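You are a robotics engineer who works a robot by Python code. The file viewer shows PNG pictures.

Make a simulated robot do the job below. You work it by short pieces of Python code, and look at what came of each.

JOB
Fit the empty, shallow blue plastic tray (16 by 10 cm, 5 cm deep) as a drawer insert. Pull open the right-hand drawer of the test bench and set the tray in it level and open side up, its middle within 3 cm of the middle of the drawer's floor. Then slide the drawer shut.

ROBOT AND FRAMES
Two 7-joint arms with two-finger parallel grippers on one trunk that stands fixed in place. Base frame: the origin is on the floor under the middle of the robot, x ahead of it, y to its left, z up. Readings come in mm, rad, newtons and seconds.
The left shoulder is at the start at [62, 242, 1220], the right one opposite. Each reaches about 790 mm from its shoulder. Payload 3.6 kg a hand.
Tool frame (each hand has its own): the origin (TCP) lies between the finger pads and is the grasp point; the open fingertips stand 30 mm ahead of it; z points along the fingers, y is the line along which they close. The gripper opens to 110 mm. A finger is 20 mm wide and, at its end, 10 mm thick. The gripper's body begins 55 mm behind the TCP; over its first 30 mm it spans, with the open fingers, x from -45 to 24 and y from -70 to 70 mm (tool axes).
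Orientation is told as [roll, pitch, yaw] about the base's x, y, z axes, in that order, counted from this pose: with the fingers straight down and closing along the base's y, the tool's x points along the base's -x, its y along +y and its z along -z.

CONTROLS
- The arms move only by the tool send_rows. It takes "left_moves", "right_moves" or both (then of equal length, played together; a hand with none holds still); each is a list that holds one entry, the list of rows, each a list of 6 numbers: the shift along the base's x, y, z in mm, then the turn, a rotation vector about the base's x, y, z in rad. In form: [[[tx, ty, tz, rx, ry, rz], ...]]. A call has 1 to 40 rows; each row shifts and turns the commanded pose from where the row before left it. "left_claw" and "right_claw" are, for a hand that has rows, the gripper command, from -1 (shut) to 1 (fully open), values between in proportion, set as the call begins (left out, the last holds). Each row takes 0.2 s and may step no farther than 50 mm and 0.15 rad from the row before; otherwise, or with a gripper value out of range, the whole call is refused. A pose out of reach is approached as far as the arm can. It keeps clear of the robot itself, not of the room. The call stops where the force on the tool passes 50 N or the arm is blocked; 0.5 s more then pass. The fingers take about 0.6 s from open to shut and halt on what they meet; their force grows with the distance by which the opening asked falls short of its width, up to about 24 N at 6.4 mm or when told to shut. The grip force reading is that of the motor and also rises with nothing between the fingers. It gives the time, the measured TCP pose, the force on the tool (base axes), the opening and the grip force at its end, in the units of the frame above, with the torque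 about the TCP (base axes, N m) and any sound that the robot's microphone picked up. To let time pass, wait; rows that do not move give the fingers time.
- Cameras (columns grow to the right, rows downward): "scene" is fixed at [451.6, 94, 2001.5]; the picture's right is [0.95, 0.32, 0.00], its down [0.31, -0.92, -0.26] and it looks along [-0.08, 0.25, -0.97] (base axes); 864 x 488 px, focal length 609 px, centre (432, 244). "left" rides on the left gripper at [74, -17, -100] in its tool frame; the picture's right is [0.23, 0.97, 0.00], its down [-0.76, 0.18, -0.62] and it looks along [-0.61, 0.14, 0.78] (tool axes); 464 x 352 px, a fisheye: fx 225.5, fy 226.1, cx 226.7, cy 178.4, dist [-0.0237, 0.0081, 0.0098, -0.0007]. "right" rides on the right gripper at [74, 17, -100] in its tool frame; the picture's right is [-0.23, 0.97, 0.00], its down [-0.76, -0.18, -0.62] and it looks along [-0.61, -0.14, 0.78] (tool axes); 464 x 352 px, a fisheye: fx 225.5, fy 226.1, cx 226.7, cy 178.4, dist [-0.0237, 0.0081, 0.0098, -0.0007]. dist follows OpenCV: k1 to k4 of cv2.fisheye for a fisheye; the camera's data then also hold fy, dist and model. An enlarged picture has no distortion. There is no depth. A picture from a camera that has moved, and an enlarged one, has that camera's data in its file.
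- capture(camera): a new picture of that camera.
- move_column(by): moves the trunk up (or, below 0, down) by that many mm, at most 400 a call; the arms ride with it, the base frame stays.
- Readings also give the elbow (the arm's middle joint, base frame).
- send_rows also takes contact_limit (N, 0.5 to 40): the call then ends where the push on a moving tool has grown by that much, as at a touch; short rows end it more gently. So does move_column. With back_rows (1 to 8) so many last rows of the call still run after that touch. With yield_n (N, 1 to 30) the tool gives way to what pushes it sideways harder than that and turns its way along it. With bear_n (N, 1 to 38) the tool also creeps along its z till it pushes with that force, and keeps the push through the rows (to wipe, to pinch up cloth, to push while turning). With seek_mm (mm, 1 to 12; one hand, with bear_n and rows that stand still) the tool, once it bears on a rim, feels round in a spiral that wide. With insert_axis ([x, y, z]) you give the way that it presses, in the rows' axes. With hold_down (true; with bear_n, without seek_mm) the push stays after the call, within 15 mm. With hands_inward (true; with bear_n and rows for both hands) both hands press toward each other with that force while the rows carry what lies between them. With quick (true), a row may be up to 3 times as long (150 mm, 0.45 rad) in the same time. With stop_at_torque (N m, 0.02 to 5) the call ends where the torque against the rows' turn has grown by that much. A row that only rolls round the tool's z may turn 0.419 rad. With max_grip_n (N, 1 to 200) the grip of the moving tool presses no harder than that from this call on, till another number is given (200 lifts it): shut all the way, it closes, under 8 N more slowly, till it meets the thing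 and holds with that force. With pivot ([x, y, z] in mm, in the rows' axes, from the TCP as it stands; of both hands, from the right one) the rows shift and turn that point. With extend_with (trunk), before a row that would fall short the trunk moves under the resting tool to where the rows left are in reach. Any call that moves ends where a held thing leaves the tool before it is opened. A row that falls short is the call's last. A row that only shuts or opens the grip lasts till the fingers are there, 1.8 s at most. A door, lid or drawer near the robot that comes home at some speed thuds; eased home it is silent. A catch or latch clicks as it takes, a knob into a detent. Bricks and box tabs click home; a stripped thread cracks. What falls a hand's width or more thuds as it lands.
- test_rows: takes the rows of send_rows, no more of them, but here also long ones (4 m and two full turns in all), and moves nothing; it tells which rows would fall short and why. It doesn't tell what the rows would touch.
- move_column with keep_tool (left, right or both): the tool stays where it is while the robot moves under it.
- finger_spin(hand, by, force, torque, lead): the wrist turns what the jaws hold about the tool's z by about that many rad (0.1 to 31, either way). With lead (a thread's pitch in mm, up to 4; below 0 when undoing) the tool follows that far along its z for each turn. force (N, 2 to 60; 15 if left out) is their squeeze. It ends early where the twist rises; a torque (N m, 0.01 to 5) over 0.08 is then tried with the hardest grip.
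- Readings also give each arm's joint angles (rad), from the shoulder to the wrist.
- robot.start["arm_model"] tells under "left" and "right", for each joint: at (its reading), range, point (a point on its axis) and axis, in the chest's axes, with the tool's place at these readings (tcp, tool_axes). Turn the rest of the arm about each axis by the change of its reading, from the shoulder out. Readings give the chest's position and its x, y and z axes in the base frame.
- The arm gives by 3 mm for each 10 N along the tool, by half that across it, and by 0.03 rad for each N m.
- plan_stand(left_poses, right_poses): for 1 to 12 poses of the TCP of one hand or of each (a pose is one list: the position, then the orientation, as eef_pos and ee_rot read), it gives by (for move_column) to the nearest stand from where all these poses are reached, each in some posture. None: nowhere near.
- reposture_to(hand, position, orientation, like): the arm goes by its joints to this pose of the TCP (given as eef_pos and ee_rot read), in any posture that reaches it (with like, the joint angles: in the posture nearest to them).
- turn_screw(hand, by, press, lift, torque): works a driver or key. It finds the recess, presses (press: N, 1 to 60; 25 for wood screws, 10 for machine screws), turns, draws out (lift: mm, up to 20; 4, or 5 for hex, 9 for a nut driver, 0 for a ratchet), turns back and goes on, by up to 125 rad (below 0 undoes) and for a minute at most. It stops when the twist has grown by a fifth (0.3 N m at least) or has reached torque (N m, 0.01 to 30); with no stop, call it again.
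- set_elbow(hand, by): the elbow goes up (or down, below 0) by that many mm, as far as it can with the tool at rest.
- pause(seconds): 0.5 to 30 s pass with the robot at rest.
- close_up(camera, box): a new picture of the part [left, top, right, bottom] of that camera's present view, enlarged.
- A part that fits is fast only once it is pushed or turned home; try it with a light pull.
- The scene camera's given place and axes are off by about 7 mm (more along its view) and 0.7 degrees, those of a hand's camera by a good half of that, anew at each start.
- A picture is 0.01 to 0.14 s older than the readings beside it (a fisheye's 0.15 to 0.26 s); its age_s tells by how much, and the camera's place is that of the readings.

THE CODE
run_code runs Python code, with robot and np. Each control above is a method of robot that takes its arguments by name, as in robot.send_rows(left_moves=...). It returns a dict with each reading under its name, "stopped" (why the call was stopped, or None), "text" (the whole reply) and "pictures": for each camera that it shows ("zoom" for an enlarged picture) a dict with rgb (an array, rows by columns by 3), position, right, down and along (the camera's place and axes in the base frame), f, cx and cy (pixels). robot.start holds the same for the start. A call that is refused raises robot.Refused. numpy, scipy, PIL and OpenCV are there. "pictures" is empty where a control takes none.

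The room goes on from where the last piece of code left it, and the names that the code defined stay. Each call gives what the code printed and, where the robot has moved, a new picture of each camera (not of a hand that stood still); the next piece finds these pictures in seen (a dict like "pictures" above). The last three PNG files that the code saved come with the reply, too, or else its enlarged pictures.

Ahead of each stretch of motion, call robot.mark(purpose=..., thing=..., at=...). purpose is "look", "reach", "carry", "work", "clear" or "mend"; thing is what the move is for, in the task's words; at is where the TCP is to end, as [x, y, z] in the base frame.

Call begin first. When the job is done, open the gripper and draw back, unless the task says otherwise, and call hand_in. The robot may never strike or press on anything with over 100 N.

Request:
begin()

```text
The code runs in /workdir/runs/start0.
time: 0.0
left_eef_pos: [367.7, 399.1, 1236.4]
left_ee_rot: [0.001, -0.001, 0.0]
left_wrist_force: [-0.5, -0.6, 0.8]
left_moment: [0.0, 0.03, -0.01]
left_opening: 110.2
left_grip_force: 0.0
left_joint angles: [0.129, 2.26, 0.185, 1.888, 2.861, -1.836, 0.939]
left_elbow: [88.0, 479.4, 1421.5]
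right_eef_pos: [408.9, 47.3, 1183.4]
right_ee_rot: [-0.001, 0.001, 0.0]
right_wrist_force: [-0.5, 0.7, -0.3]
right_moment: [-0.01, 0.01, -0.02]
right_opening: 109.9
right_grip_force: 0.0
right_joint angles: [2.25, 0.061, -1.742, 1.515, -1.564, 1.796, -2.321]
right_elbow: [330.6, -234.0, 1380.9]
trunk travel left (down, up): [-335.0, 428.0]
chest position: [41.8, -1.0, 1222.0]
chest axes: [[0.993, 0.0, -0.1182], [0.0, 1.0, -0.0002], [0.1182, 0.0002, 0.993]]
at 0 s; pictures: scene, right, left
```

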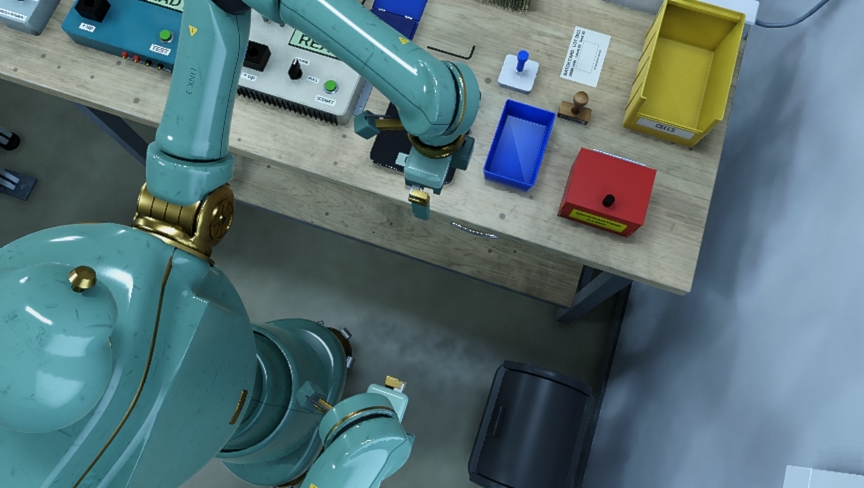

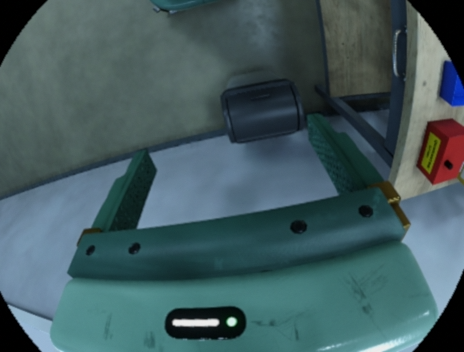

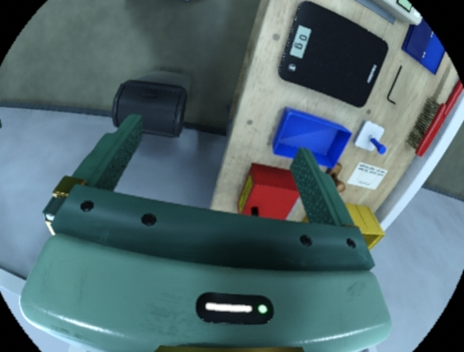

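```python
from PIL import Image
import cv2
st=robot.start
print(st.keys())
for k,v in st['pictures'].items():
    print(k,{a:(b if a!='rgb' else b.shape) for a,b in v.items()})
print(st['arm_model'])
def save(p,name,s=1):
    im=Image.fromarray(np.array(p['rgb']).astype(np.uint8))
    if s!=1: im=im.resize((im.width*s,im.height*s),Image.LANCZOS)
    im.save(name)
z1=robot.close_up(camera='scene',box=[400,80,680,280])
save(z1['pictures']['zoom'],'a.png')
z2=robot.close_up(camera='right',box=[330,0,464,130])
save(z2['pictures']['zoom'],'b.png')
z3=robot.close_up(camera='left',box=[210,60,390,200])
save(z3['pictures']['zoom'],'c.png')
for z in (z1,z2,z3): print({a:(b if a!='rgb' else b.shape) for a,b in z['pictures']['zoom'].items()})
```

```text
dict_keys(['stopped', 'text', 'time', 'left_eef_pos', 'left_ee_rot', 'left_wrist_force', 'left_moment', 'left_opening', 'left_grip_force', 'left_joint angles', 'left_elbow', 'right_eef_pos', 'right_ee_rot', 'right_wrist_force', 'right_moment', 'right_opening', 'right_grip_force', 'right_joint angles', 'right_elbow', 'trunk travel left (down, up)', 'chest position', 'chest axes', 'pictures', 'arm_model'])
scene {'position': array([ 451.6,   94. , 2001.5]), 'right': array([0.9484, 0.317 , 0.    ]), 'down': array([ 0.306 , -0.9155, -0.261 ]), 'along': array([-0.0827,  0.2476, -0.9653]), 'f': 609.1, 'cx': 432.0, 'cy': 244.0, 'age_s': 0.122, 'rgb': (488, 864, 3)}
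right {'position': array([ 336.4,   64.7, 1282.9]), 'right': array([ 2.259e-01,  9.742e-01, -1.000e-04]), 'down': array([ 0.7625, -0.1768,  0.6223]), 'along': array([ 0.6062, -0.1407, -0.7827]), 'f': 225.5, 'cx': 226.7, 'cy': 178.4, 'fy': 226.1, 'dist': array([-0.0237,  0.0081,  0.0098, -0.0007]), 'model': 'fisheye', 'age_s': 0.237, 'rgb': (352, 464, 3)}
left {'position': array([ 292.4,  382.7, 1335.7]), 'right': array([-2.272e-01,  9.739e-01,  8.000e-04]), 'down': array([0.7614, 0.1771, 0.6236]), 'along': array([ 0.6072,  0.1423, -0.7817]), 'f': 225.5, 'cx': 226.7, 'cy': 178.4, 'fy': 226.1, 'dist': array([-0.0237,  0.0081,  0.0098, -0.0007]), 'model': 'fisheye', 'age_s': 0.156, 'rgb': (352, 464, 3)}
{'left': {'at': [0.12915, 2.2595, 0.18431, 1.88792, 2.8599, -1.83556, 0.93899], 'range': [[-1.15192, 2.96706], [-0.40143, 2.56563], [-2.56563, 2.56563], [0.03491, 2.51327], [-2.86234, 2.86234], [-2.86234, 2.86234], [-3.00197, 3.00197]], 'point': [[19.4, 173.4, 0.2], [19.4, 241.5, 0.3], [11.7, 313.7, 59.3], [21.7, 478.9, 204.7], [114.2, 466.9, 229.9], [297.2, 398.1, 241.2], [303.8, 398.1, 186.5]], 'axis': [[0.0, -1.0, -0.0002], [0.9916, 0.0, 0.1292], [0.0821, -0.772, -0.6303], [0.2798, 0.6249, -0.7289], [-0.9345, 0.3514, -0.0574], [-0.7531, -0.5118, 0.4134], [-0.1189, -0.0005, 0.9929]], 'slides': [False, False, False, False, False, False, False], 'tcp': [319.8, 398.1, 52.5], 'tool_axes': [[-0.9929, -0.0003, -0.1189], [-0.0004, 1.0, 0.0004], [0.1189, 0.0005, -0.9929]]}, 'right': {'at': [2.24921, 0.06091, -1.74131, 1.51582, -1.56329, 1.79647, -2.32076], 'range': [[-1.15192, 2.96706], [-0.40143, 2.56563], [-2.56563, 2.56563], [0.03491, 2.51327], [-2.86234, 2.86234], [-2.86234, 2.86234], [-3.00197, 3.00197]], 'point': [[19.4, -173.9, 0.2], [19.4, -242.0, 0.2], [92.2, -247.7, 58.8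], [266.3, -232.3, 193.0], [306.7, -145.5, 205.9], [345.0, 46.2, 194.2], [351.5, 46.3, 139.6]], 'axis': [[0.0, -1.0, -0.0002], [0.6279, 0.0002, -0.7783], [0.7769, -0.061, 0.6267], [-0.6108, 0.1691, 0.7735], [0.1957, 0.9789, -0.0595], [-0.5704, 0.5903, -0.5711], [0.1177, 0.0003, -0.9931]], 'slides': [False, False, False, False, False, False, False], 'tcp': [367.4, 46.3, 5.5], 'tool_axes': [[-0.9931, -0.0002, -0.1177], [-0.0002, 1.0, 0.0002], [0.1177, 0.0003, -0.9931]]}}
{'position': array([ 451.6,   94. , 2001.5]), 'right': array([0.9484, 0.317 , 0.    ]), 'down': array([ 0.306 , -0.9155, -0.261 ]), 'along': array([-0.0827,  0.2476, -0.9653]), 'f': 1486.1, 'cx': 168.5, 'cy': 400.2, 'age_s': 0.122, 'rgb': (488, 864, 3)}
{'position': array([ 336.4,   64.7, 1282.9]), 'right': array([ 2.259e-01,  9.742e-01, -1.000e-04]), 'down': array([ 0.7625, -0.1768,  0.6223]), 'along': array([ 0.6062, -0.1407, -0.7827]), 'f': 243.1, 'cx': -57.5, 'cy': 521.1, 'age_s': 0.237, 'rgb': (464, 464, 3)}
{'position': array([ 292.4,  382.7, 1335.7]), 'right': array([-2.272e-01,  9.739e-01,  8.000e-04]), 'down': array([0.7614, 0.1771, 0.6236]), 'along': array([ 0.6072,  0.1423, -0.7817]), 'f': 419.0, 'cx': 34.4, 'cy': 362.2, 'age_s': 0.156, 'rgb': (464, 464, 3)}
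at 0 s; pictures: a.png, b.png, c.png
```

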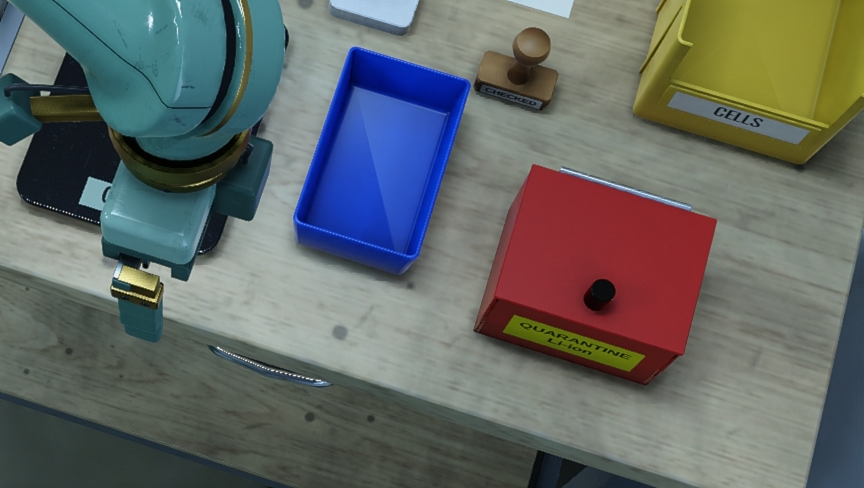

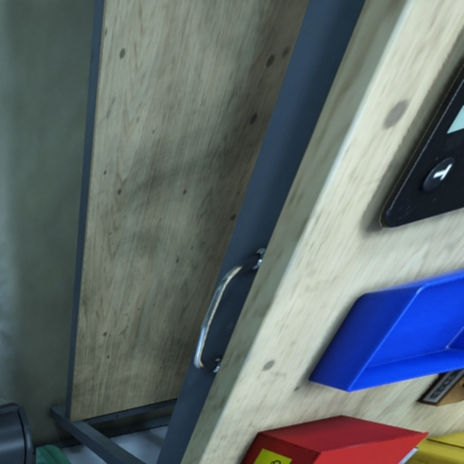

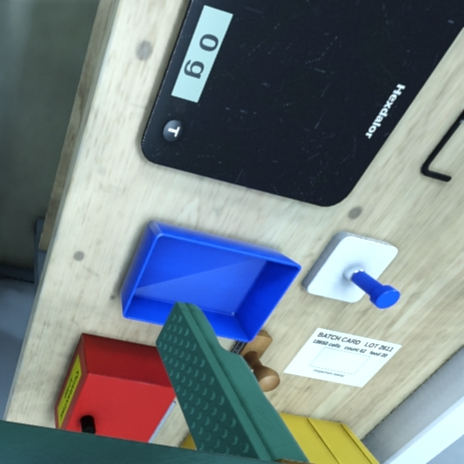

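```python
def ray(p,u,v):
    if p.get('model')=='fisheye':
        K=np.array([[p['f'],0,p['cx']],[0,p['fy'],p['cy']],[0,0,1.]])
        q=cv2.fisheye.undistortPoints(np.array([[[u,v]]],float),K,np.array(p['dist'],float))[0,0]
    else:
        q=[(u-p['cx'])/p['f'],(v-p['cy'])/p['f']]
    d=q[0]*np.array(p['right'])+q[1]*np.array(p['down'])+np.array(p['along'])
    return np.array(p['position'],float),d/np.linalg.norm(d)
def atz(p,u,v,z):
    o,d=ray(p,u,v); return o+d*(z-o[2])/d[2]
def atax(p,u,v,ax,val):
    o,d=ray(p,u,v); return o+d*(val-o[ax])/d[ax]
def tri(*obs):
    A=np.zeros((3,3));b=np.zeros(3);R=[]
    for p,u,v in obs:
        o,d=ray(p,u,v);M=np.eye(3)-np.outer(d,d);A+=M;b+=M@o;R.append((o,M))
    X=np.linalg.solve(A,b)
    return X.round(1),[round(float(np.linalg.norm(M@(X-o))),1) for o,M in R]
def proj(p,X):
    X=np.array(X,float)-p['position']
    c=np.array([X@p['right'],X@p['down'],X@p['along']])
    if p.get('model')=='fisheye':
        K=np.array([[p['f'],0,p['cx']],[0,p['fy'],p['cy']],[0,0,1.]])
        r=np.hypot(c[0],c[1]);th=np.arctan2(r,c[2]);k=p['dist']
        td=th*(1+k[0]*th**2+k[1]*th**4+k[2]*th**6+k[3]*th**8)
        return np.array([p['cx']+p['f']*td*c[0]/r,p['cy']+p['fy']*td*c[1]/r])
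    return np.array([p['cx']+p['f']*c[0]/c[2],p['cy']+p['f']*c[1]/c[2]])
S1,R1,L1=[z['pictures']['zoom'] for z in (z1,z2,z3)]
S0,R0,L0=[st['pictures'][k] for k in ('scene','right','left')]
def zoom(cam,box,name=None,s=1):
    p=robot.close_up(camera=cam,box=box)['pictures']['zoom']
    if name: save(p,name,s)
    return p
S2=zoom('scene',[440,90,600,200],'a.png')
R2=zoom('right',[375,15,464,115],'b.png',2)
L2=zoom('left',[260,90,370,190],'c.png',2)
print('knot',tri((S1,340,332),(R1,268,365),(L1,79,256)))
print('tray near-left rim',tri((S1,295,217),(L1,152,222),(R1,361,295)))
print('tray near-right rim',tri((S1,414,260),(L1,125,318),(R1,348,391)))
print('tray far-left rim',tri((S1,353,47),(L1,301,266)))
print('tray far-right rim',tri((S1,470,82),(L1,251,342)))
print('handle',tri((S1,212,348),(R1,258,255)),tri((S1,331,384),(R1,205,368)))
```

```text
knot (array([468.4, 471. , 907.6]), [3.4, 1.3, 3.5])
tray near-left rim (array([412.8, 540.4, 907.5]), [10.5, 5.7, 5.3])
tray near-right rim (array([503.5, 526.8, 957.6]), [4.1, 4.8, 1.4])
tray far-left rim (array([408.4, 673.9, 962.9]), [0.3, 0.3])
tray far-right rim (array([501.9, 676.2, 960.7]), [0.8, 0.8])
handle (array([364.1, 440.5, 862.1]), [9.4, 9.4]) (array([473.2, 444.3, 847.2]), [0.5, 0.5])
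at 0 s; pictures: a.png, b.png, c.png
```

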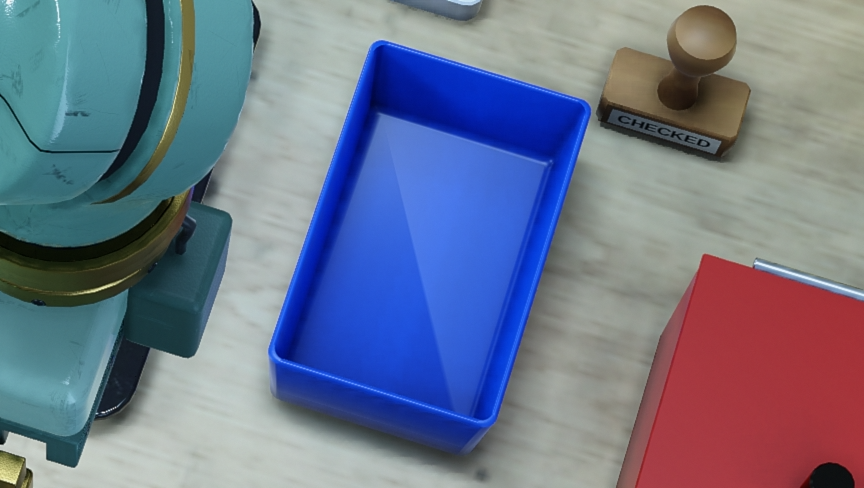

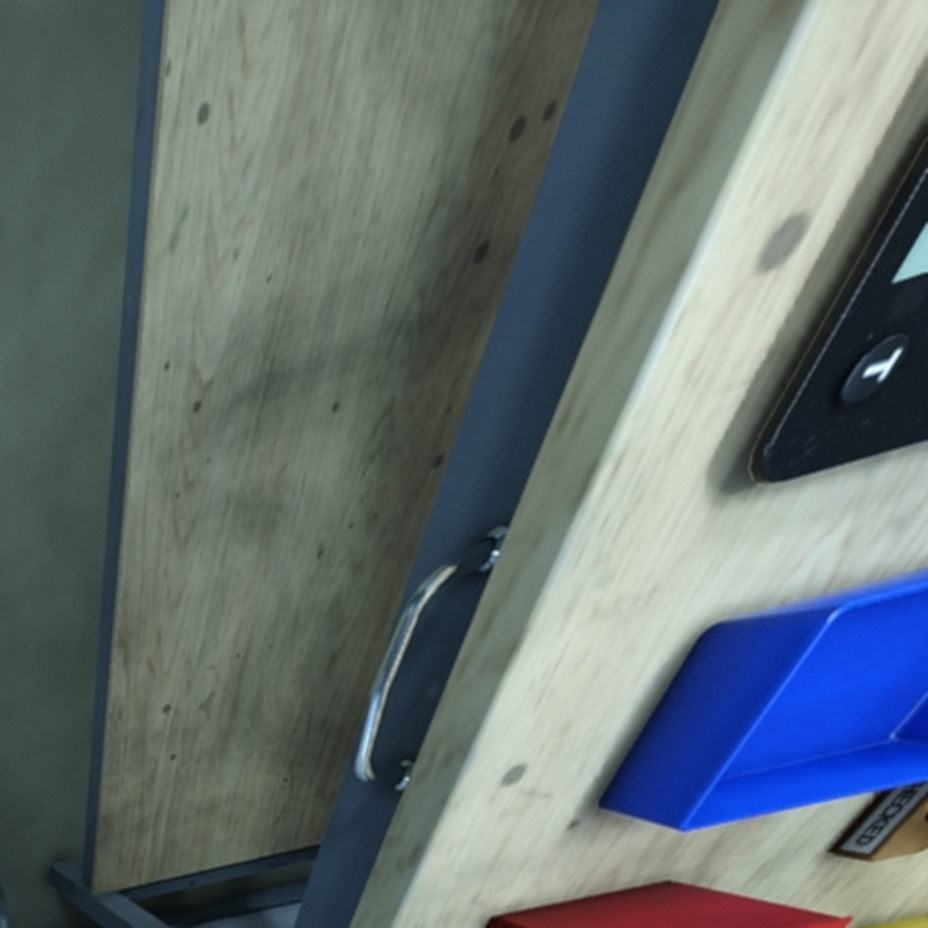

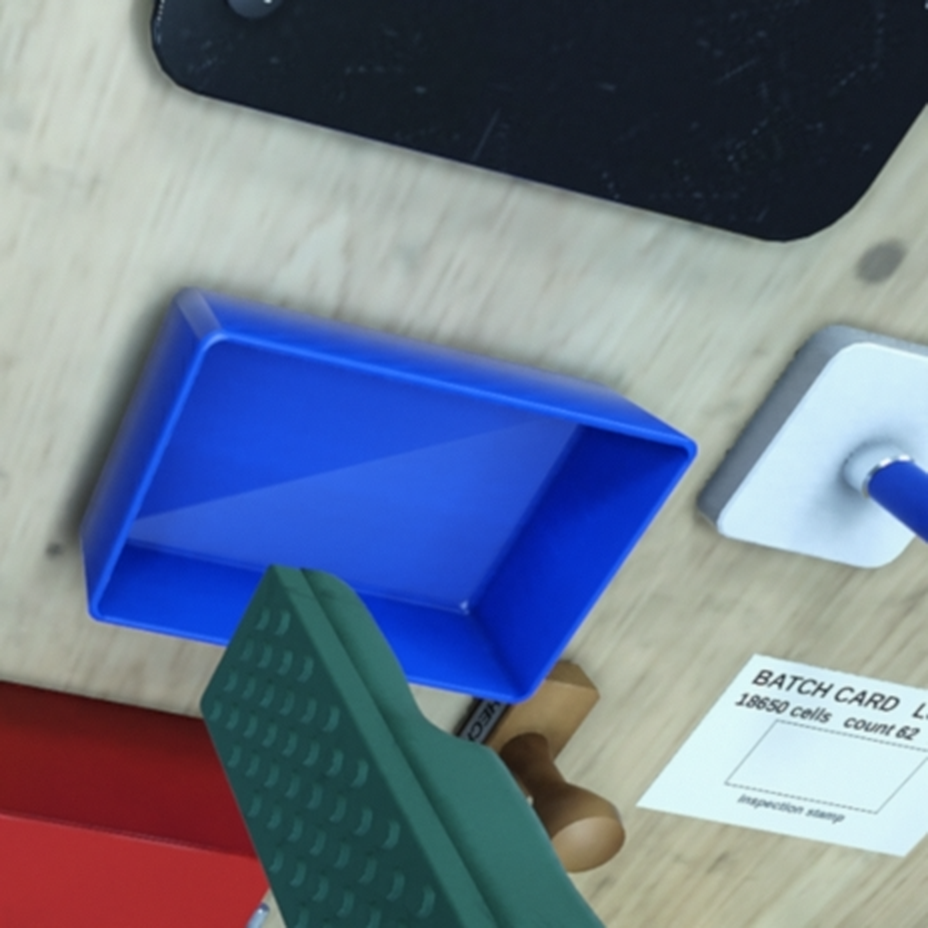

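```python
h=lambda p,u,v:(p,u/2,v/2)
print('NL',tri((S2,271,354),h(L2,212,336),h(R2,832,612)))
print('NR',tri((S2,491,426),h(L2,92,615),h(R2,684,828)))
print('FL',tri((S2,376,42),h(L2,695,445)))
print('FR',tri((S2,588,103),h(L2,523,701)))
print('knot2',tri((S2,481,474),h(L2,54,549),h(R2,574,825)))
for u,v in [(271,354),(491,426),(376,42),(588,103)]: print(atz(S2,u,v,958).round(1))
for u,v in [(212,336),(92,615),(695,445),(523,701)]: print(atz(L2,u/2,v/2,958).round(1))
print('bench edge',[atz(S0,u,v,908).round() for u,v in [(0,76),(300,171),(690,293),(757,20)]])
S3=zoom('scene',[435,205,515,250],'a.png')
R3=zoom('right',[300,0,464,200],'b.png',2)
S4=zoom('scene',[0,0,400,260],'c.png')
```

```text
NL (array([410.8, 528.1, 955. ]), [3.6, 3.1, 2.3])
NR (array([503.3, 527.1, 956.9]), [2.6, 2.8, 0.6])
FL (array([408.2, 672.1, 965. ]), [0.2, 0.2])
FR (array([501.2, 675.7, 961. ]), [0.1, 0.1])
knot2 (array([508.4, 523.8, 909.4]), [2.6, 2.6, 1.6])
[407.5 525.5 958. ]
[502.5 523.9 958. ]
[407.8 676.3 958. ]
[501.4 677.3 958. ]
[411.9 529.6 958. ]
[503.6 529.7 958. ]
[410.4 677.4 958. ]
[502.9 678.1 958. ]
bench edge [array([-576.,  431.,  908.]), array([ 71., 432., 908.]), array([833., 436., 908.]), array([ 843., 1042.,  908.])]
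at 0 s; pictures: a.png, b.png, c.png
```

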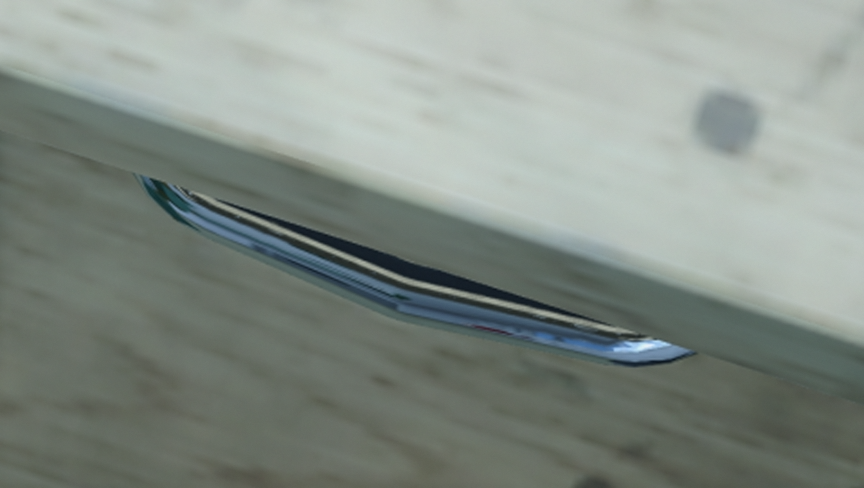

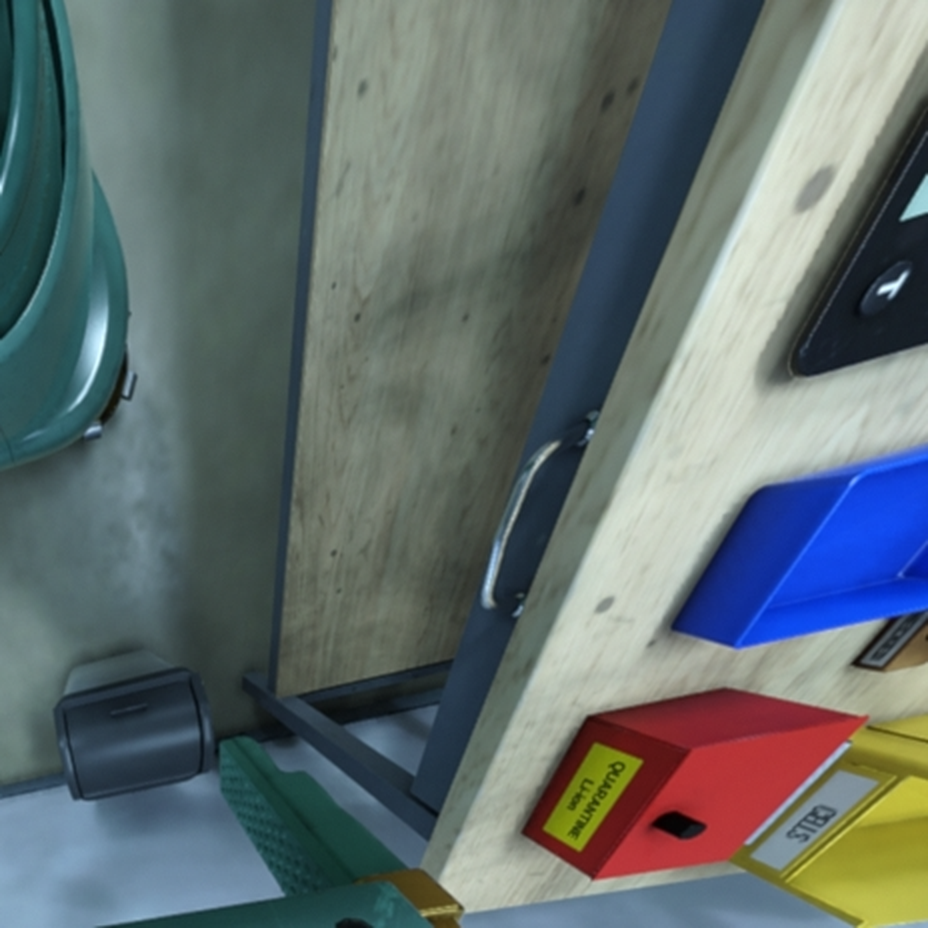

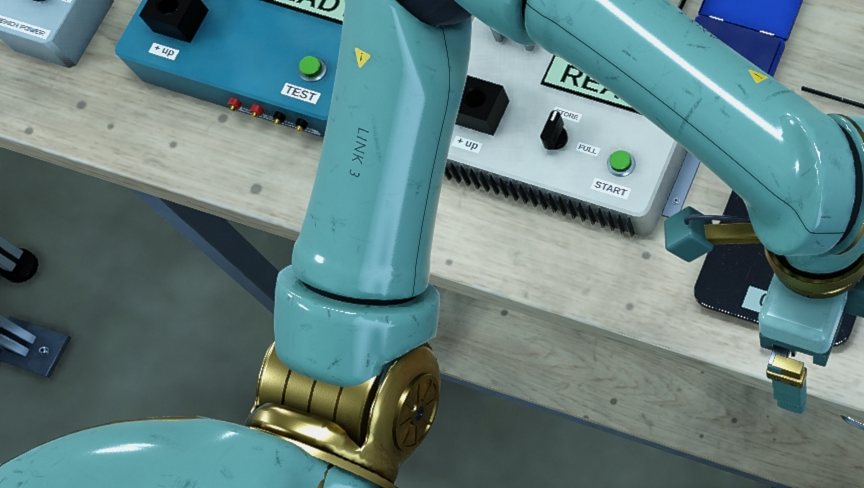

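```python
# handle apex
for uv in [(400,640),(390,665),(383,685),(377,705)]:
    print(uv,tri((S3,400,298),h(R2,*uv)))
print('bend R',tri((S3,630,349),h(R2,364,772)))
for uv in [(425,590),(440,575),(452,568)]: print('bend L',tri((S3,188,206),h(R2,*uv)))
for z in (810,820,830): print('feet',z,atz(R2,497/2,548/2,z).round(),atz(R2,404/2,775/2,z).round())
print('edge top from R',[atz(R2,u/2,v/2,908).round() for u,v in [(815,0),(680,310),(400,920)]])
print('edge bottom from R',[atax(R2,u/2,v/2,1,436).round() for u,v in [(718,0),(510,525),(352,926)]])
for y in (455,465,475):
    print(y,'front bottom',[atax(R3,u/2,v/2,1,y).round() for u,v in [(671,0),(540,400),(411,793),(437,812)]])
print('left leg',[atax(S4,u,v,1,470).round() for u,v in [(137,196),(170,205),(274,310)]])
print('right leg',[atax(S0,u,v,1,470).round() for u,v in [(603,273),(632,283),(560,320)]])
R4=zoom('right',[340,0,464,40],'a.png',2)
L4=zoom('left',[200,0,300,220],'b.png',2)
R5=zoom('right',[380,25,425,85],'c.png',2)
```

```text
(400, 640) (array([407.9, 452.6, 808.3]), [11.7, 11.7])
(390, 665) (array([414.2, 449.4, 813.7]), [5.4, 5.4])
(383, 685) (array([419.2, 445.3, 821.1]), [0.3, 0.3])
(377, 705) (array([424. , 440.1, 831.3]), [4.7, 4.7])
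bend R (array([465.9, 443.3, 835.7]), [3.4, 3.4])
bend L (array([374.2, 450.4, 821. ]), [2.3, 2.3])
bend L (array([371.4, 449. , 828.4]), [5.6, 5.6])
bend L (array([370.5, 446.6, 837.3]), [7.1, 7.1])
feet 810 [362. 496. 810.] [486. 494. 810.]
feet 820 [361. 486. 820.] [482. 485. 820.]
feet 830 [361. 477. 830.] [479. 476. 830.]
edge top from R [array([231., 439., 908.]), array([295., 442., 908.]), array([554., 443., 908.])]
edge bottom from R [array([214., 436., 876.]), array([350., 436., 878.]), array([567., 436., 881.])]
455 front bottom [array([179., 455., 799.]), array([335., 455., 801.]), array([695., 455., 806.]), array([695., 455., 854.])]
465 front bottom [array([175., 465., 786.]), array([335., 465., 789.]), array([704., 465., 794.]), array([704., 465., 843.])]
475 front bottom [array([171., 475., 774.]), array([335., 475., 776.]), array([713., 475., 781.]), array([713., 475., 832.])]
left leg [array([-538.,  470.,  743.]), array([-489.,  470.,  749.]), array([-531.,  470.,  389.])]
right leg [array([706., 470., 747.]), array([770., 470., 742.]), array([743., 470., 125.])]
at 0 s; pictures: a.png, b.png, c.png
```

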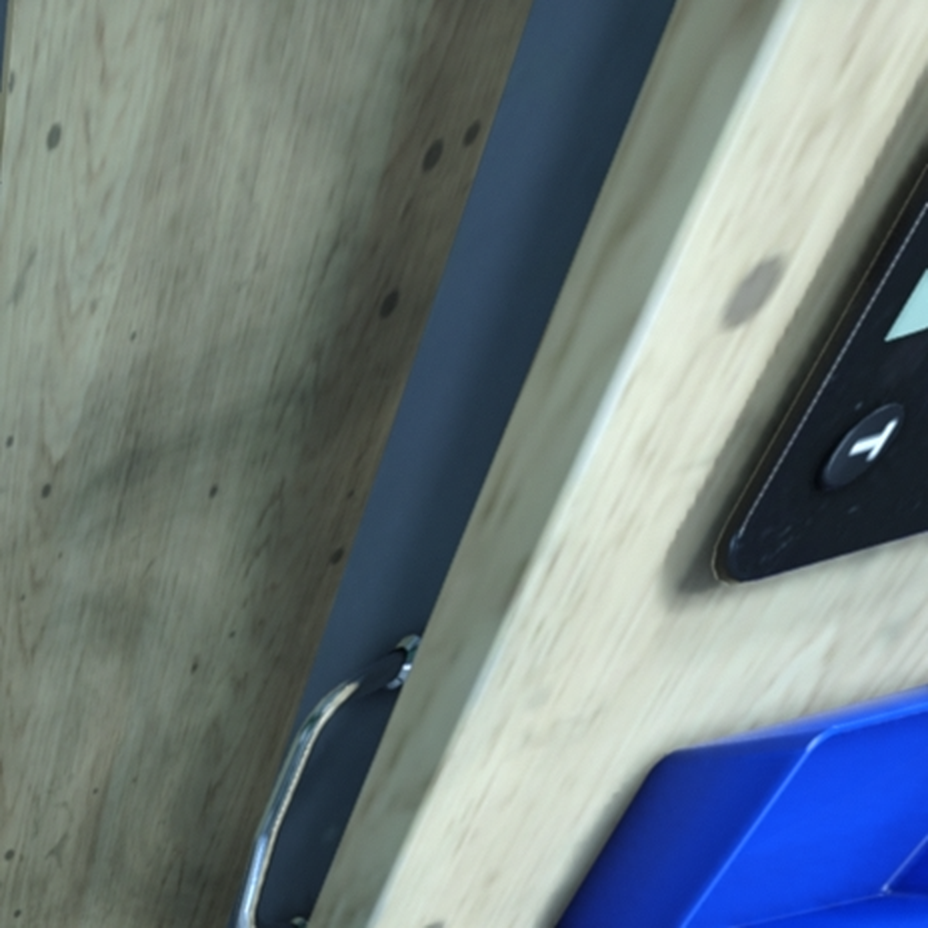

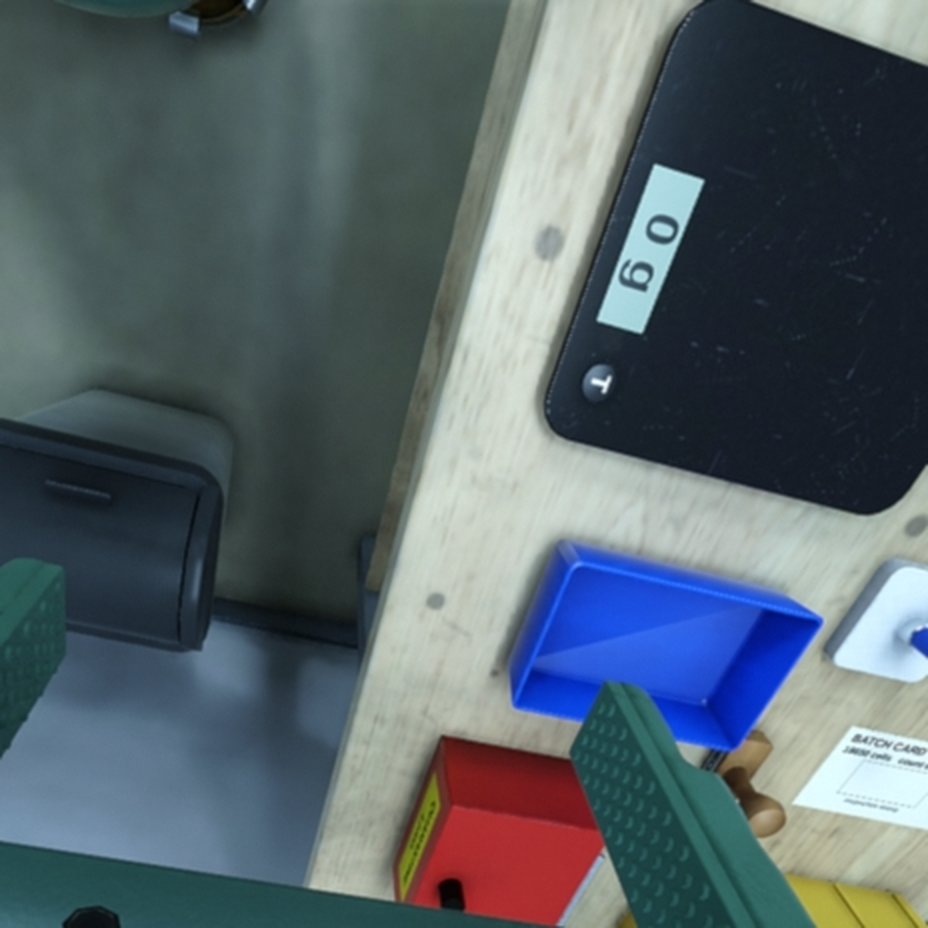

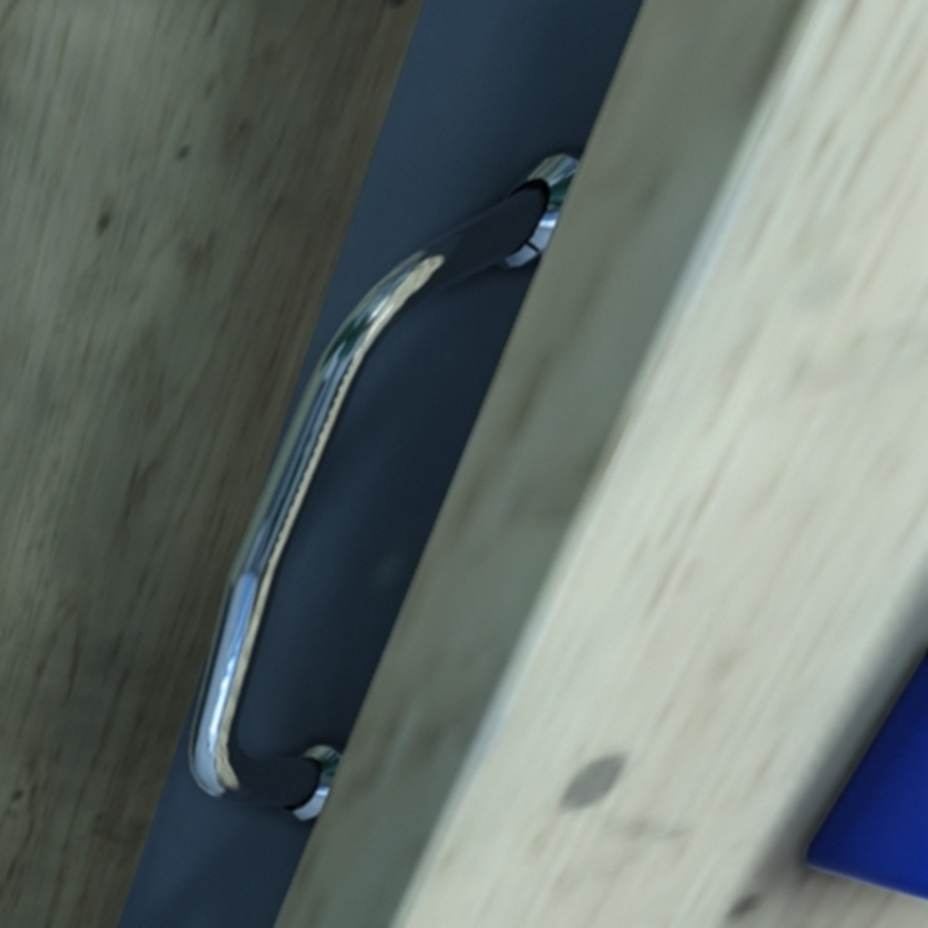

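```python
print('edge from L',[atz(L4,u/2,v/2,908).round() for u,v in [(548,0),(424,470),(310,888)]])
print('knot3',tri(h(L4,549,243),h(R4,753,291)))
print(tri((S3,400,298),h(R5,250,578)))
S5=zoom('scene',[100,230,460,488],'a.png')
R6=zoom('right',[110,0,270,60],'b.png',2)
L6=zoom('left',[90,0,220,50],'c.png',2)
for z in (300,500,700,800,900): print(z,[atz(S0,u,v,z).round() for u,v in [(290,385),(318,380),(345,360),(262,330),(255,400)]])
```

```text
edge from L [array([212., 443., 908.]), array([397., 445., 908.]), array([741., 446., 908.])]
knot3 (array([285.1, 474.7, 903.2]), [0.8, 0.8])
(array([421.5, 443.9, 822.4]), [2.1, 2.1])
300 [array([ 65.,  31., 300.]), array([133.,  67., 300.]), array([184., 141., 300.]), array([-65., 145., 300.]), array([-10., -36., 300.])]
500 [array([111.,  38., 500.]), array([170.,  70., 500.]), array([215., 135., 500.]), array([ -4., 139., 500.]), array([ 44., -21., 500.])]
700 [array([156.,  45., 700.]), array([208.,  73., 700.]), array([247., 130., 700.]), array([ 57., 133., 700.]), array([ 99.,  -6., 700.])]
800 [array([179.,  49., 800.]), array([226.,  75., 800.]), array([262., 127., 800.]), array([ 87., 130., 800.]), array([126.,   2., 800.])]
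900 [array([201.,  53., 900.]), array([245.,  77., 900.]), array([278., 124., 900.]), array([117., 127., 900.]), array([153.,  10., 900.])]
at 0 s; pictures: a.png, b.png, c.png
```

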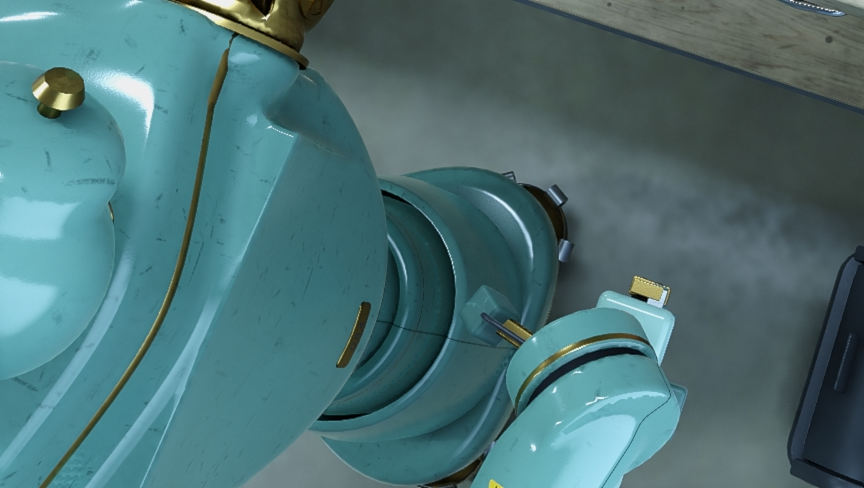

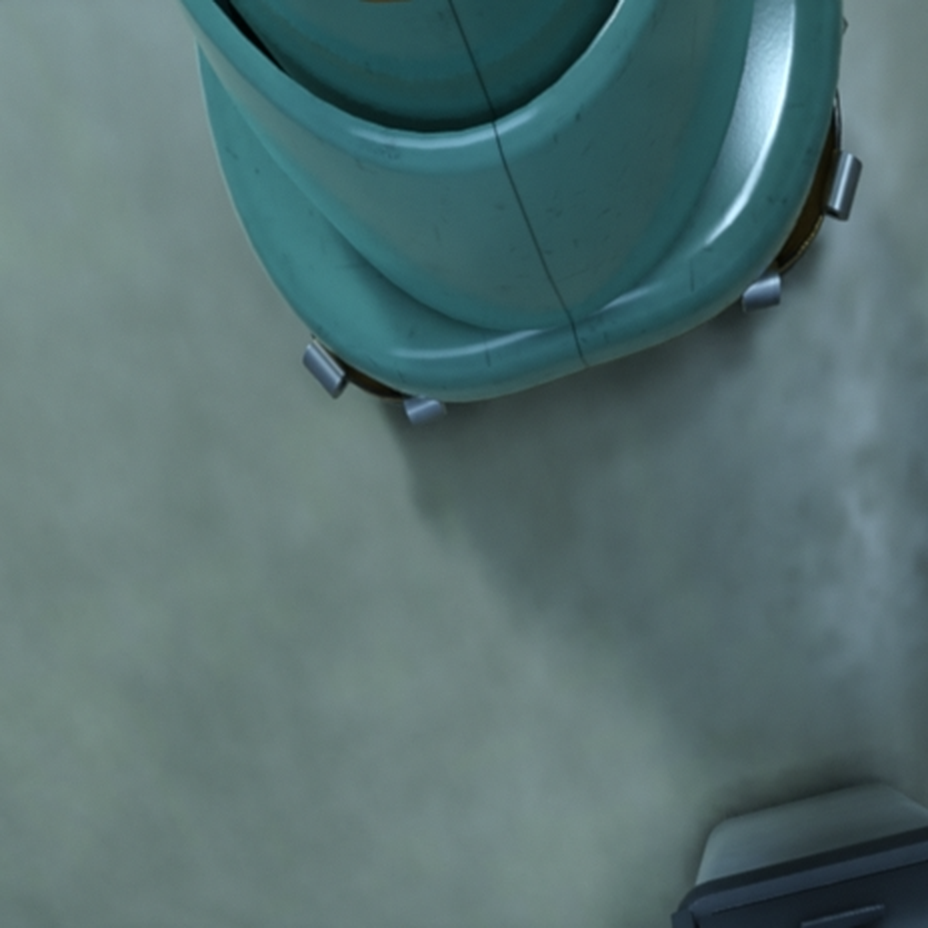

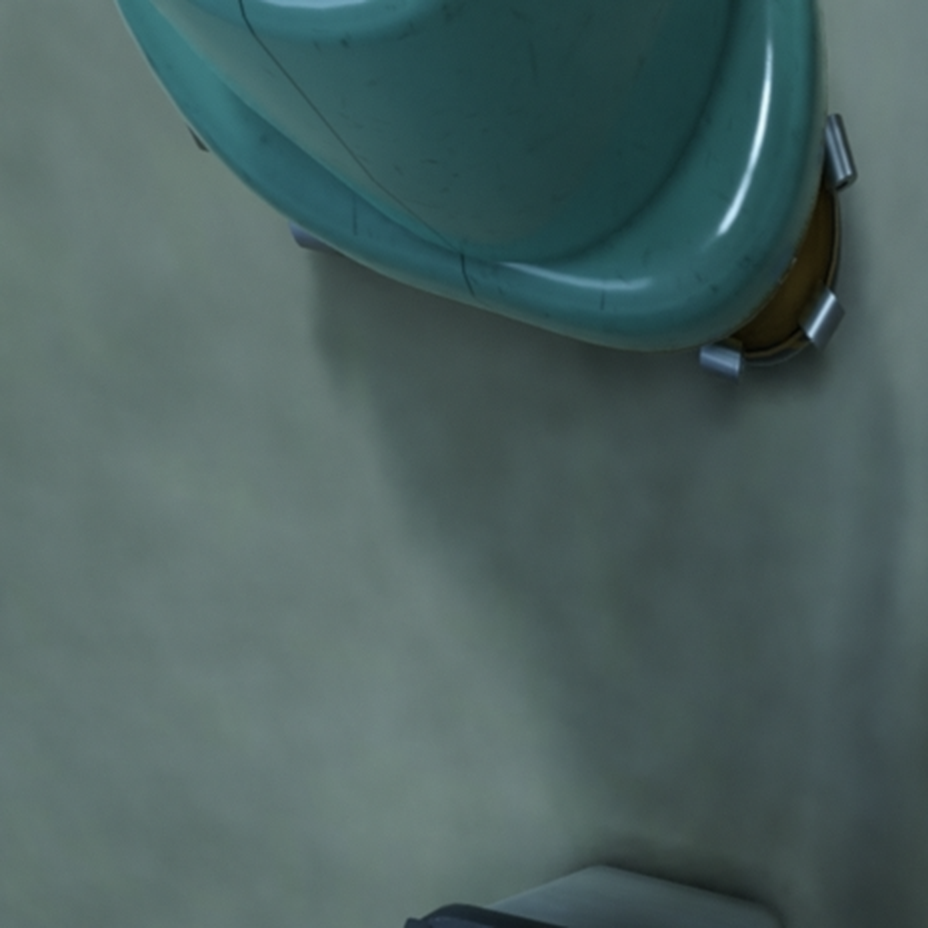

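```python
from scipy.spatial.transform import Rotation as Rot, Slerp
R00=np.diag([-1.,1,-1])
def Rof(rpy): return Rot.from_euler('xyz',rpy)
def seg(p0,r0,p1,r1):
    return list(np.array(p1,float)-np.array(p0,float))+list((Rof(r1)*Rof(r0).inv()).as_rotvec())
def chain(poses):
    return [[float(x) for x in seg(*poses[i],*poses[i+1])] for i in range(len(poses)-1)]
cur=(st['left_eef_pos'],st['left_ee_rot'])
for deg in (90,75,65):
    a=np.radians(deg)
    P=[cur,([420,300,1000],[a*.7,0,0]),([420,380,830],[a,0,0]),([420,440,821],[a,0,0])]+[([420,y,821],[a,0,0]) for y in (340,240,190,140,90,40)]
    t=robot.test_rows(left_moves=[chain(P)])
    print(deg,t['text'])
print(t.keys())
```

```text
90 left hand would fall short: row 1, 2, 3, 4, 5, 6, 7, 8, 9 (row 1: joint 1, 2 at its end (1 is at the shoulder); short by 33.0 mm and 0.14 rad; no clear posture reaches the last pose from here; with extend_with the robot looks for a place from which the rows are in reach)
75 left hand would fall short: row 1, 2, 3, 4, 5, 6, 7, 8, 9 (row 1: joint 1, 2 at its end (1 is at the shoulder); short by 14.0 mm and 0.052 rad; no clear posture reaches the last pose from here; it does with the tool turned by [-0.524, 0.0, 0.0] rad about the base axes; with extend_with the robot looks for a place from which the rows are in reach)
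65 left hand would fall short: row 2, 3, 4, 5, 6, 7, 8, 9 (row 2: joint 1, 2 at its end (1 is at the shoulder); short by 183.0 mm and 0.332 rad; the last pose is in reach with the trunk moved by -250.0 mm; with extend_with the robot looks for a place from which the rows are in reach)
dict_keys(['stopped', 'text', 'left hand would fall short', 'pictures'])
at 0 s; pictures: scene
```

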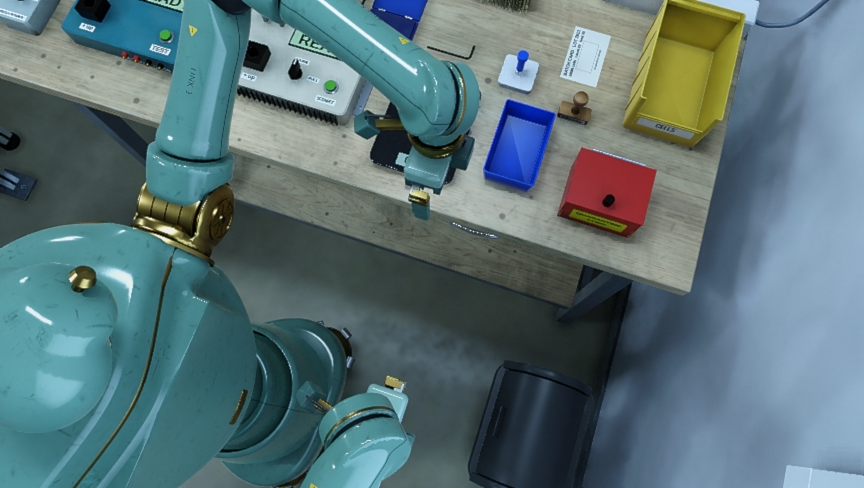

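```python
from scipy.optimize import least_squares
AM=st['arm_model']
CP=np.array(st['chest position']);CA=np.array(st['chest axes']).T
def rotm(a,t):
    K=np.array([[0,-a[2],a[1]],[a[2],0,-a[0]],[-a[1],a[0],0]])
    return np.eye(3)+np.sin(t)*K+(1-np.cos(t))*K@K
MM={s:dict(at=np.array(m['at']),pt=np.array(m['point']),ax=np.array([np.array(a)/np.linalg.norm(a) for a in m['axis']]),tcp=np.array(m['tcp']),T=np.array(m['tool_axes']).T,rg=np.array(m['range'])) for s,m in AM.items()}
def fk(s,q,cp=None,ca=None):
    cp=CP if cp is None else cp; ca=CA if ca is None else ca
    m=MM[s];R=np.eye(3);t=np.zeros(3);pts=[]
    for i in range(7):
        pts.append(R@m['pt'][i]+t)
        Ri=rotm(m['ax'][i],q[i]-m['at'][i]);ti=m['pt'][i]-Ri@m['pt'][i]
        t=R@ti+t;R=R@Ri
    return ca@(R@m['tcp']+t)+cp, ca@R@m['T'], np.array(pts)@ca.T+cp
def ik(s,p,rpy,q0,cp=None,w=0.002,mg=0.03):
    Rt=(Rof(rpy).as_matrix() if not isinstance(rpy,Rot) else rpy.as_matrix())@R00;rg=MM[s]['rg']
    q0=np.clip(q0,rg[:,0]+mg+1e-4,rg[:,1]-mg-1e-4)
    def f(q):
        P,R,_=fk(s,q,cp)
        return np.r_[(P-p)/200,Rot.from_matrix(R@Rt.T).as_rotvec(),w*(q-q0)]
    r=least_squares(f,q0,bounds=(rg[:,0]+mg,rg[:,1]-mg),max_nfev=60)
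    return r.x,np.linalg.norm(r.fun[:3])*200,np.linalg.norm(r.fun[3:6])
np.set_printoptions(precision=2,suppress=True,linewidth=160)
print(fk('left',st['left_joint angles']))
rng=np.random.default_rng(0)
def sols(s,p,rpy,n=25,cp=None):
    out=[];rg=MM[s]['rg']
    for i in range(n):
        q,e,a=ik(s,np.array(p,float),rpy,rng.uniform(rg[:,0],rg[:,1]),cp)
        if e<1 and a<0.01: out.append(q)
    return out
for name,p,r in [('handle',[420,440,821],[1.3,0,0]),('pulled',[420,140,821],[1.3,0,0]),('tray',[456,600,940],[0,0,1.57]),('tray end',[456,530,960],[0,0,0])]:
    print(name)
    for q in sorted(sols('left',p,r,20),key=lambda q:q[0]): print(q,fk('left',q)[2][3].round(),fk('left',q)[2][5].round())
```

```text
(array([ 365.5 ,  396.82, 1236.43]), array([[-1.,  0.,  0.],
       [ 0.,  1.,  0.],
       [-0.,  0., -1.]]), array([[  61.09,  172.4 , 1219.87],
       [  61.1 ,  240.5 , 1219.96],
       [  60.44,  312.68, 1279.48],
       [  87.57,  477.83, 1422.74],
       [ 182.39,  465.78, 1436.85],
       [ 365.41,  396.9 , 1426.48],
       [ 365.49,  396.87, 1371.39]]))
handle
[ 0.26  0.04 -0.    1.38 -0.66 -1.88  0.65] [134. 254. 916.] [420. 257. 872.]
[ 0.28  0.2  -0.21  1.38  1.36  2.11  2.53] [138. 296. 921.] [420. 257. 872.]
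[ 0.37  0.43 -0.55  1.38  0.24 -2.46  1.24] [158. 355. 945.] [420. 257. 872.]
[ 0.39 -0.37  0.6   1.38 -1.45 -1.28  0.38] [163. 143. 940.] [420. 257. 872.]
[ 0.45  0.52 -0.74  1.38  1.52  2.63  2.45] [173. 378. 962.] [420. 257. 872.]
[ 0.61  0.62 -1.04  1.38  1.63  2.83  2.45] [200. 402. 990.] [420. 257. 872.]
[ 1.33  0.56 -2.29  1.38  1.7  -2.38  2.15] [ 312.  389. 1106.] [420. 257. 872.]
pulled
[ 0.51 -0.37 -0.46  0.81  0.02 -2.83  1.7 ] [196. 115. 966.] [419. -42. 872.]
[ 0.51 -0.37 -0.46  0.81  0.02 -2.83  1.7 ] [196. 115. 966.] [419. -42. 872.]
[ 0.51 -0.37 -0.46  0.81  0.02 -2.83  1.7 ] [196. 115. 966.] [419. -42. 872.]
[ 0.51 -0.37 -0.46  0.81  0.62  2.83  2.3 ] [196. 115. 966.] [419. -42. 872.]
[ 0.51 -0.37 -0.46  0.81  0.02 -2.83  1.7 ] [196. 115. 966.] [419. -42. 872.]
[ 0.51 -0.37 -0.46  0.81  0.02 -2.83  1.7 ] [196. 115. 966.] [419. -42. 872.]
[ 0.51 -0.37 -0.46  0.81  0.02 -2.83  1.7 ] [196. 115. 966.] [419. -42. 872.]
tray
[-0.99  2.09  0.34  1.1  -1.23  1.18 -2.18] [ 220.  506. 1269.] [ 456.  600. 1130.]
[-0.99  2.48 -0.34  1.11 -2.83 -0.97  1.06] [ 288.  440. 1303.] [ 456.  600. 1130.]
[-0.94  2.23  0.06  1.11  2.83 -1.05  1.43] [ 243.  486. 1290.] [ 456.  600. 1130.]
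[ 0.73  0.92 -0.08  1.1   1.63 -2.28  2.07] [ 194.  488. 1081.] [ 456.  600. 1130.]
[1.11 0.29 1.04 1.1  1.55 2.33 2.73] [ 314.  354. 1074.] [ 456.  600. 1130.]
[ 1.15  0.27  1.09  1.1   0.03 -2.29  1.26] [ 319.  350. 1080.] [ 456.  600. 1130.]
[1.29 0.22 1.31 1.1  1.37 2.08 2.76] [ 339.  336. 1111.] [ 456.  600. 1130.]
[1.3  0.22 1.32 1.1  1.36 2.07 2.77] [ 340.  336. 1113.] [ 456.  600. 1130.]
[1.51 0.2  1.63 1.1  1.17 1.77 2.85] [ 356.  331. 1164.] [ 456.  600. 1130.]
[1.52 0.2  1.65 1.1  1.16 1.75 2.85] [ 356.  331. 1168.] [ 456.  600. 1130.]
[ 1.62  1.25 -1.8   1.1   2.14 -1.54  1.86] [ 186.  527. 1204.] [ 456.  600. 1130.]
[ 1.65  0.22  1.84  1.1  -1.19 -1.57  0.71] [ 359.  337. 1200.] [ 456.  600. 1130.]
[ 1.67  1.25 -1.87  1.1   2.16 -1.52  1.85] [ 187.  527. 1208.] [ 456.  600. 1130.]
[ 1.67  1.24 -1.87  1.1   2.16 -1.52  1.85] [ 187.  527. 1208.] [ 456.  600. 1130.]
[ 1.76  0.26  2.02  1.1  -1.45 -1.41  0.68] [ 356.  347. 1228.] [ 456.  600. 1130.]
[ 1.9   1.2  -2.25  1.1  -1.67  1.4  -2.16] [ 196.  523. 1230.] [ 456.  600. 1130.]
[ 1.98  1.18 -2.39  1.1   2.33 -1.35  1.75] [ 200.  521. 1239.] [ 456.  600. 1130.]
[ 2.05  1.14 -2.54  1.1  -1.47  1.3  -2.16] [ 206.  517. 1249.] [ 456.  600. 1130.]
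tray end
[-0.77  2.44 -0.17  1.41 -0.65  0.85  2.57] [ 260.  447. 1346.] [ 456.  530. 1150.]
[-0.76  2.19  0.14  1.41  2.5  -1.05  0.22] [ 221.  493. 1315.] [ 456.  530. 1150.]
[-0.76  2.39 -0.11  1.41  2.83 -0.88 -0.04] [ 252.  457. 1342.] [ 456.  530. 1150.]
[0.64 0.84 0.01 1.41 2.83 2.63 1.92] [ 189.  473. 1053.] [ 456.  530. 1150.]
[0.64 0.74 0.13 1.41 2.49 2.83 1.65] [ 201.  454. 1038.] [ 456.  530. 1150.]
[ 0.65  0.96 -0.15  1.41  1.87 -2.42  0.87] [ 179.  493. 1076.] [ 456.  530. 1150.]
[ 0.72  1.09 -0.39  1.41  1.91 -2.19  0.8 ] [ 170.  513. 1109.] [ 456.  530. 1150.]
[ 0.79  1.16 -0.54  1.41 -2.62  2.08  2.5 ] [ 168.  520. 1127.] [ 456.  530. 1150.]
[ 1.1   1.27 -1.03  1.41 -2.32  1.85  2.66] [ 167.  531. 1168.] [ 456.  530. 1150.]
[ 1.26 -0.01  1.23  1.41 -0.26 -2.26 -0.46] [ 348.  266. 1098.] [ 456.  530. 1150.]
[ 1.5   1.3  -1.55  1.41 -2.11  1.68  2.75] [ 171.  533. 1199.] [ 456.  530. 1150.]
[ 1.56 -0.05  1.63  1.41  1.13  1.8   1.21] [ 371.  255. 1177.] [ 456.  530. 1150.]
[ 1.81  1.28 -1.95  1.41 -1.95  1.56  2.79] [ 176.  532. 1222.] [ 456.  530. 1150.]
[1.83 0.02 1.98 1.41 0.95 1.41 1.38] [ 371.  273. 1251.] [ 456.  530. 1150.]
[ 2.02  0.13  2.25  1.41 -1.79 -1.13 -0.95] [ 357.  304. 1301.] [ 456.  530. 1150.]
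at 0 s; pictures: none, as the robot has not moved
```

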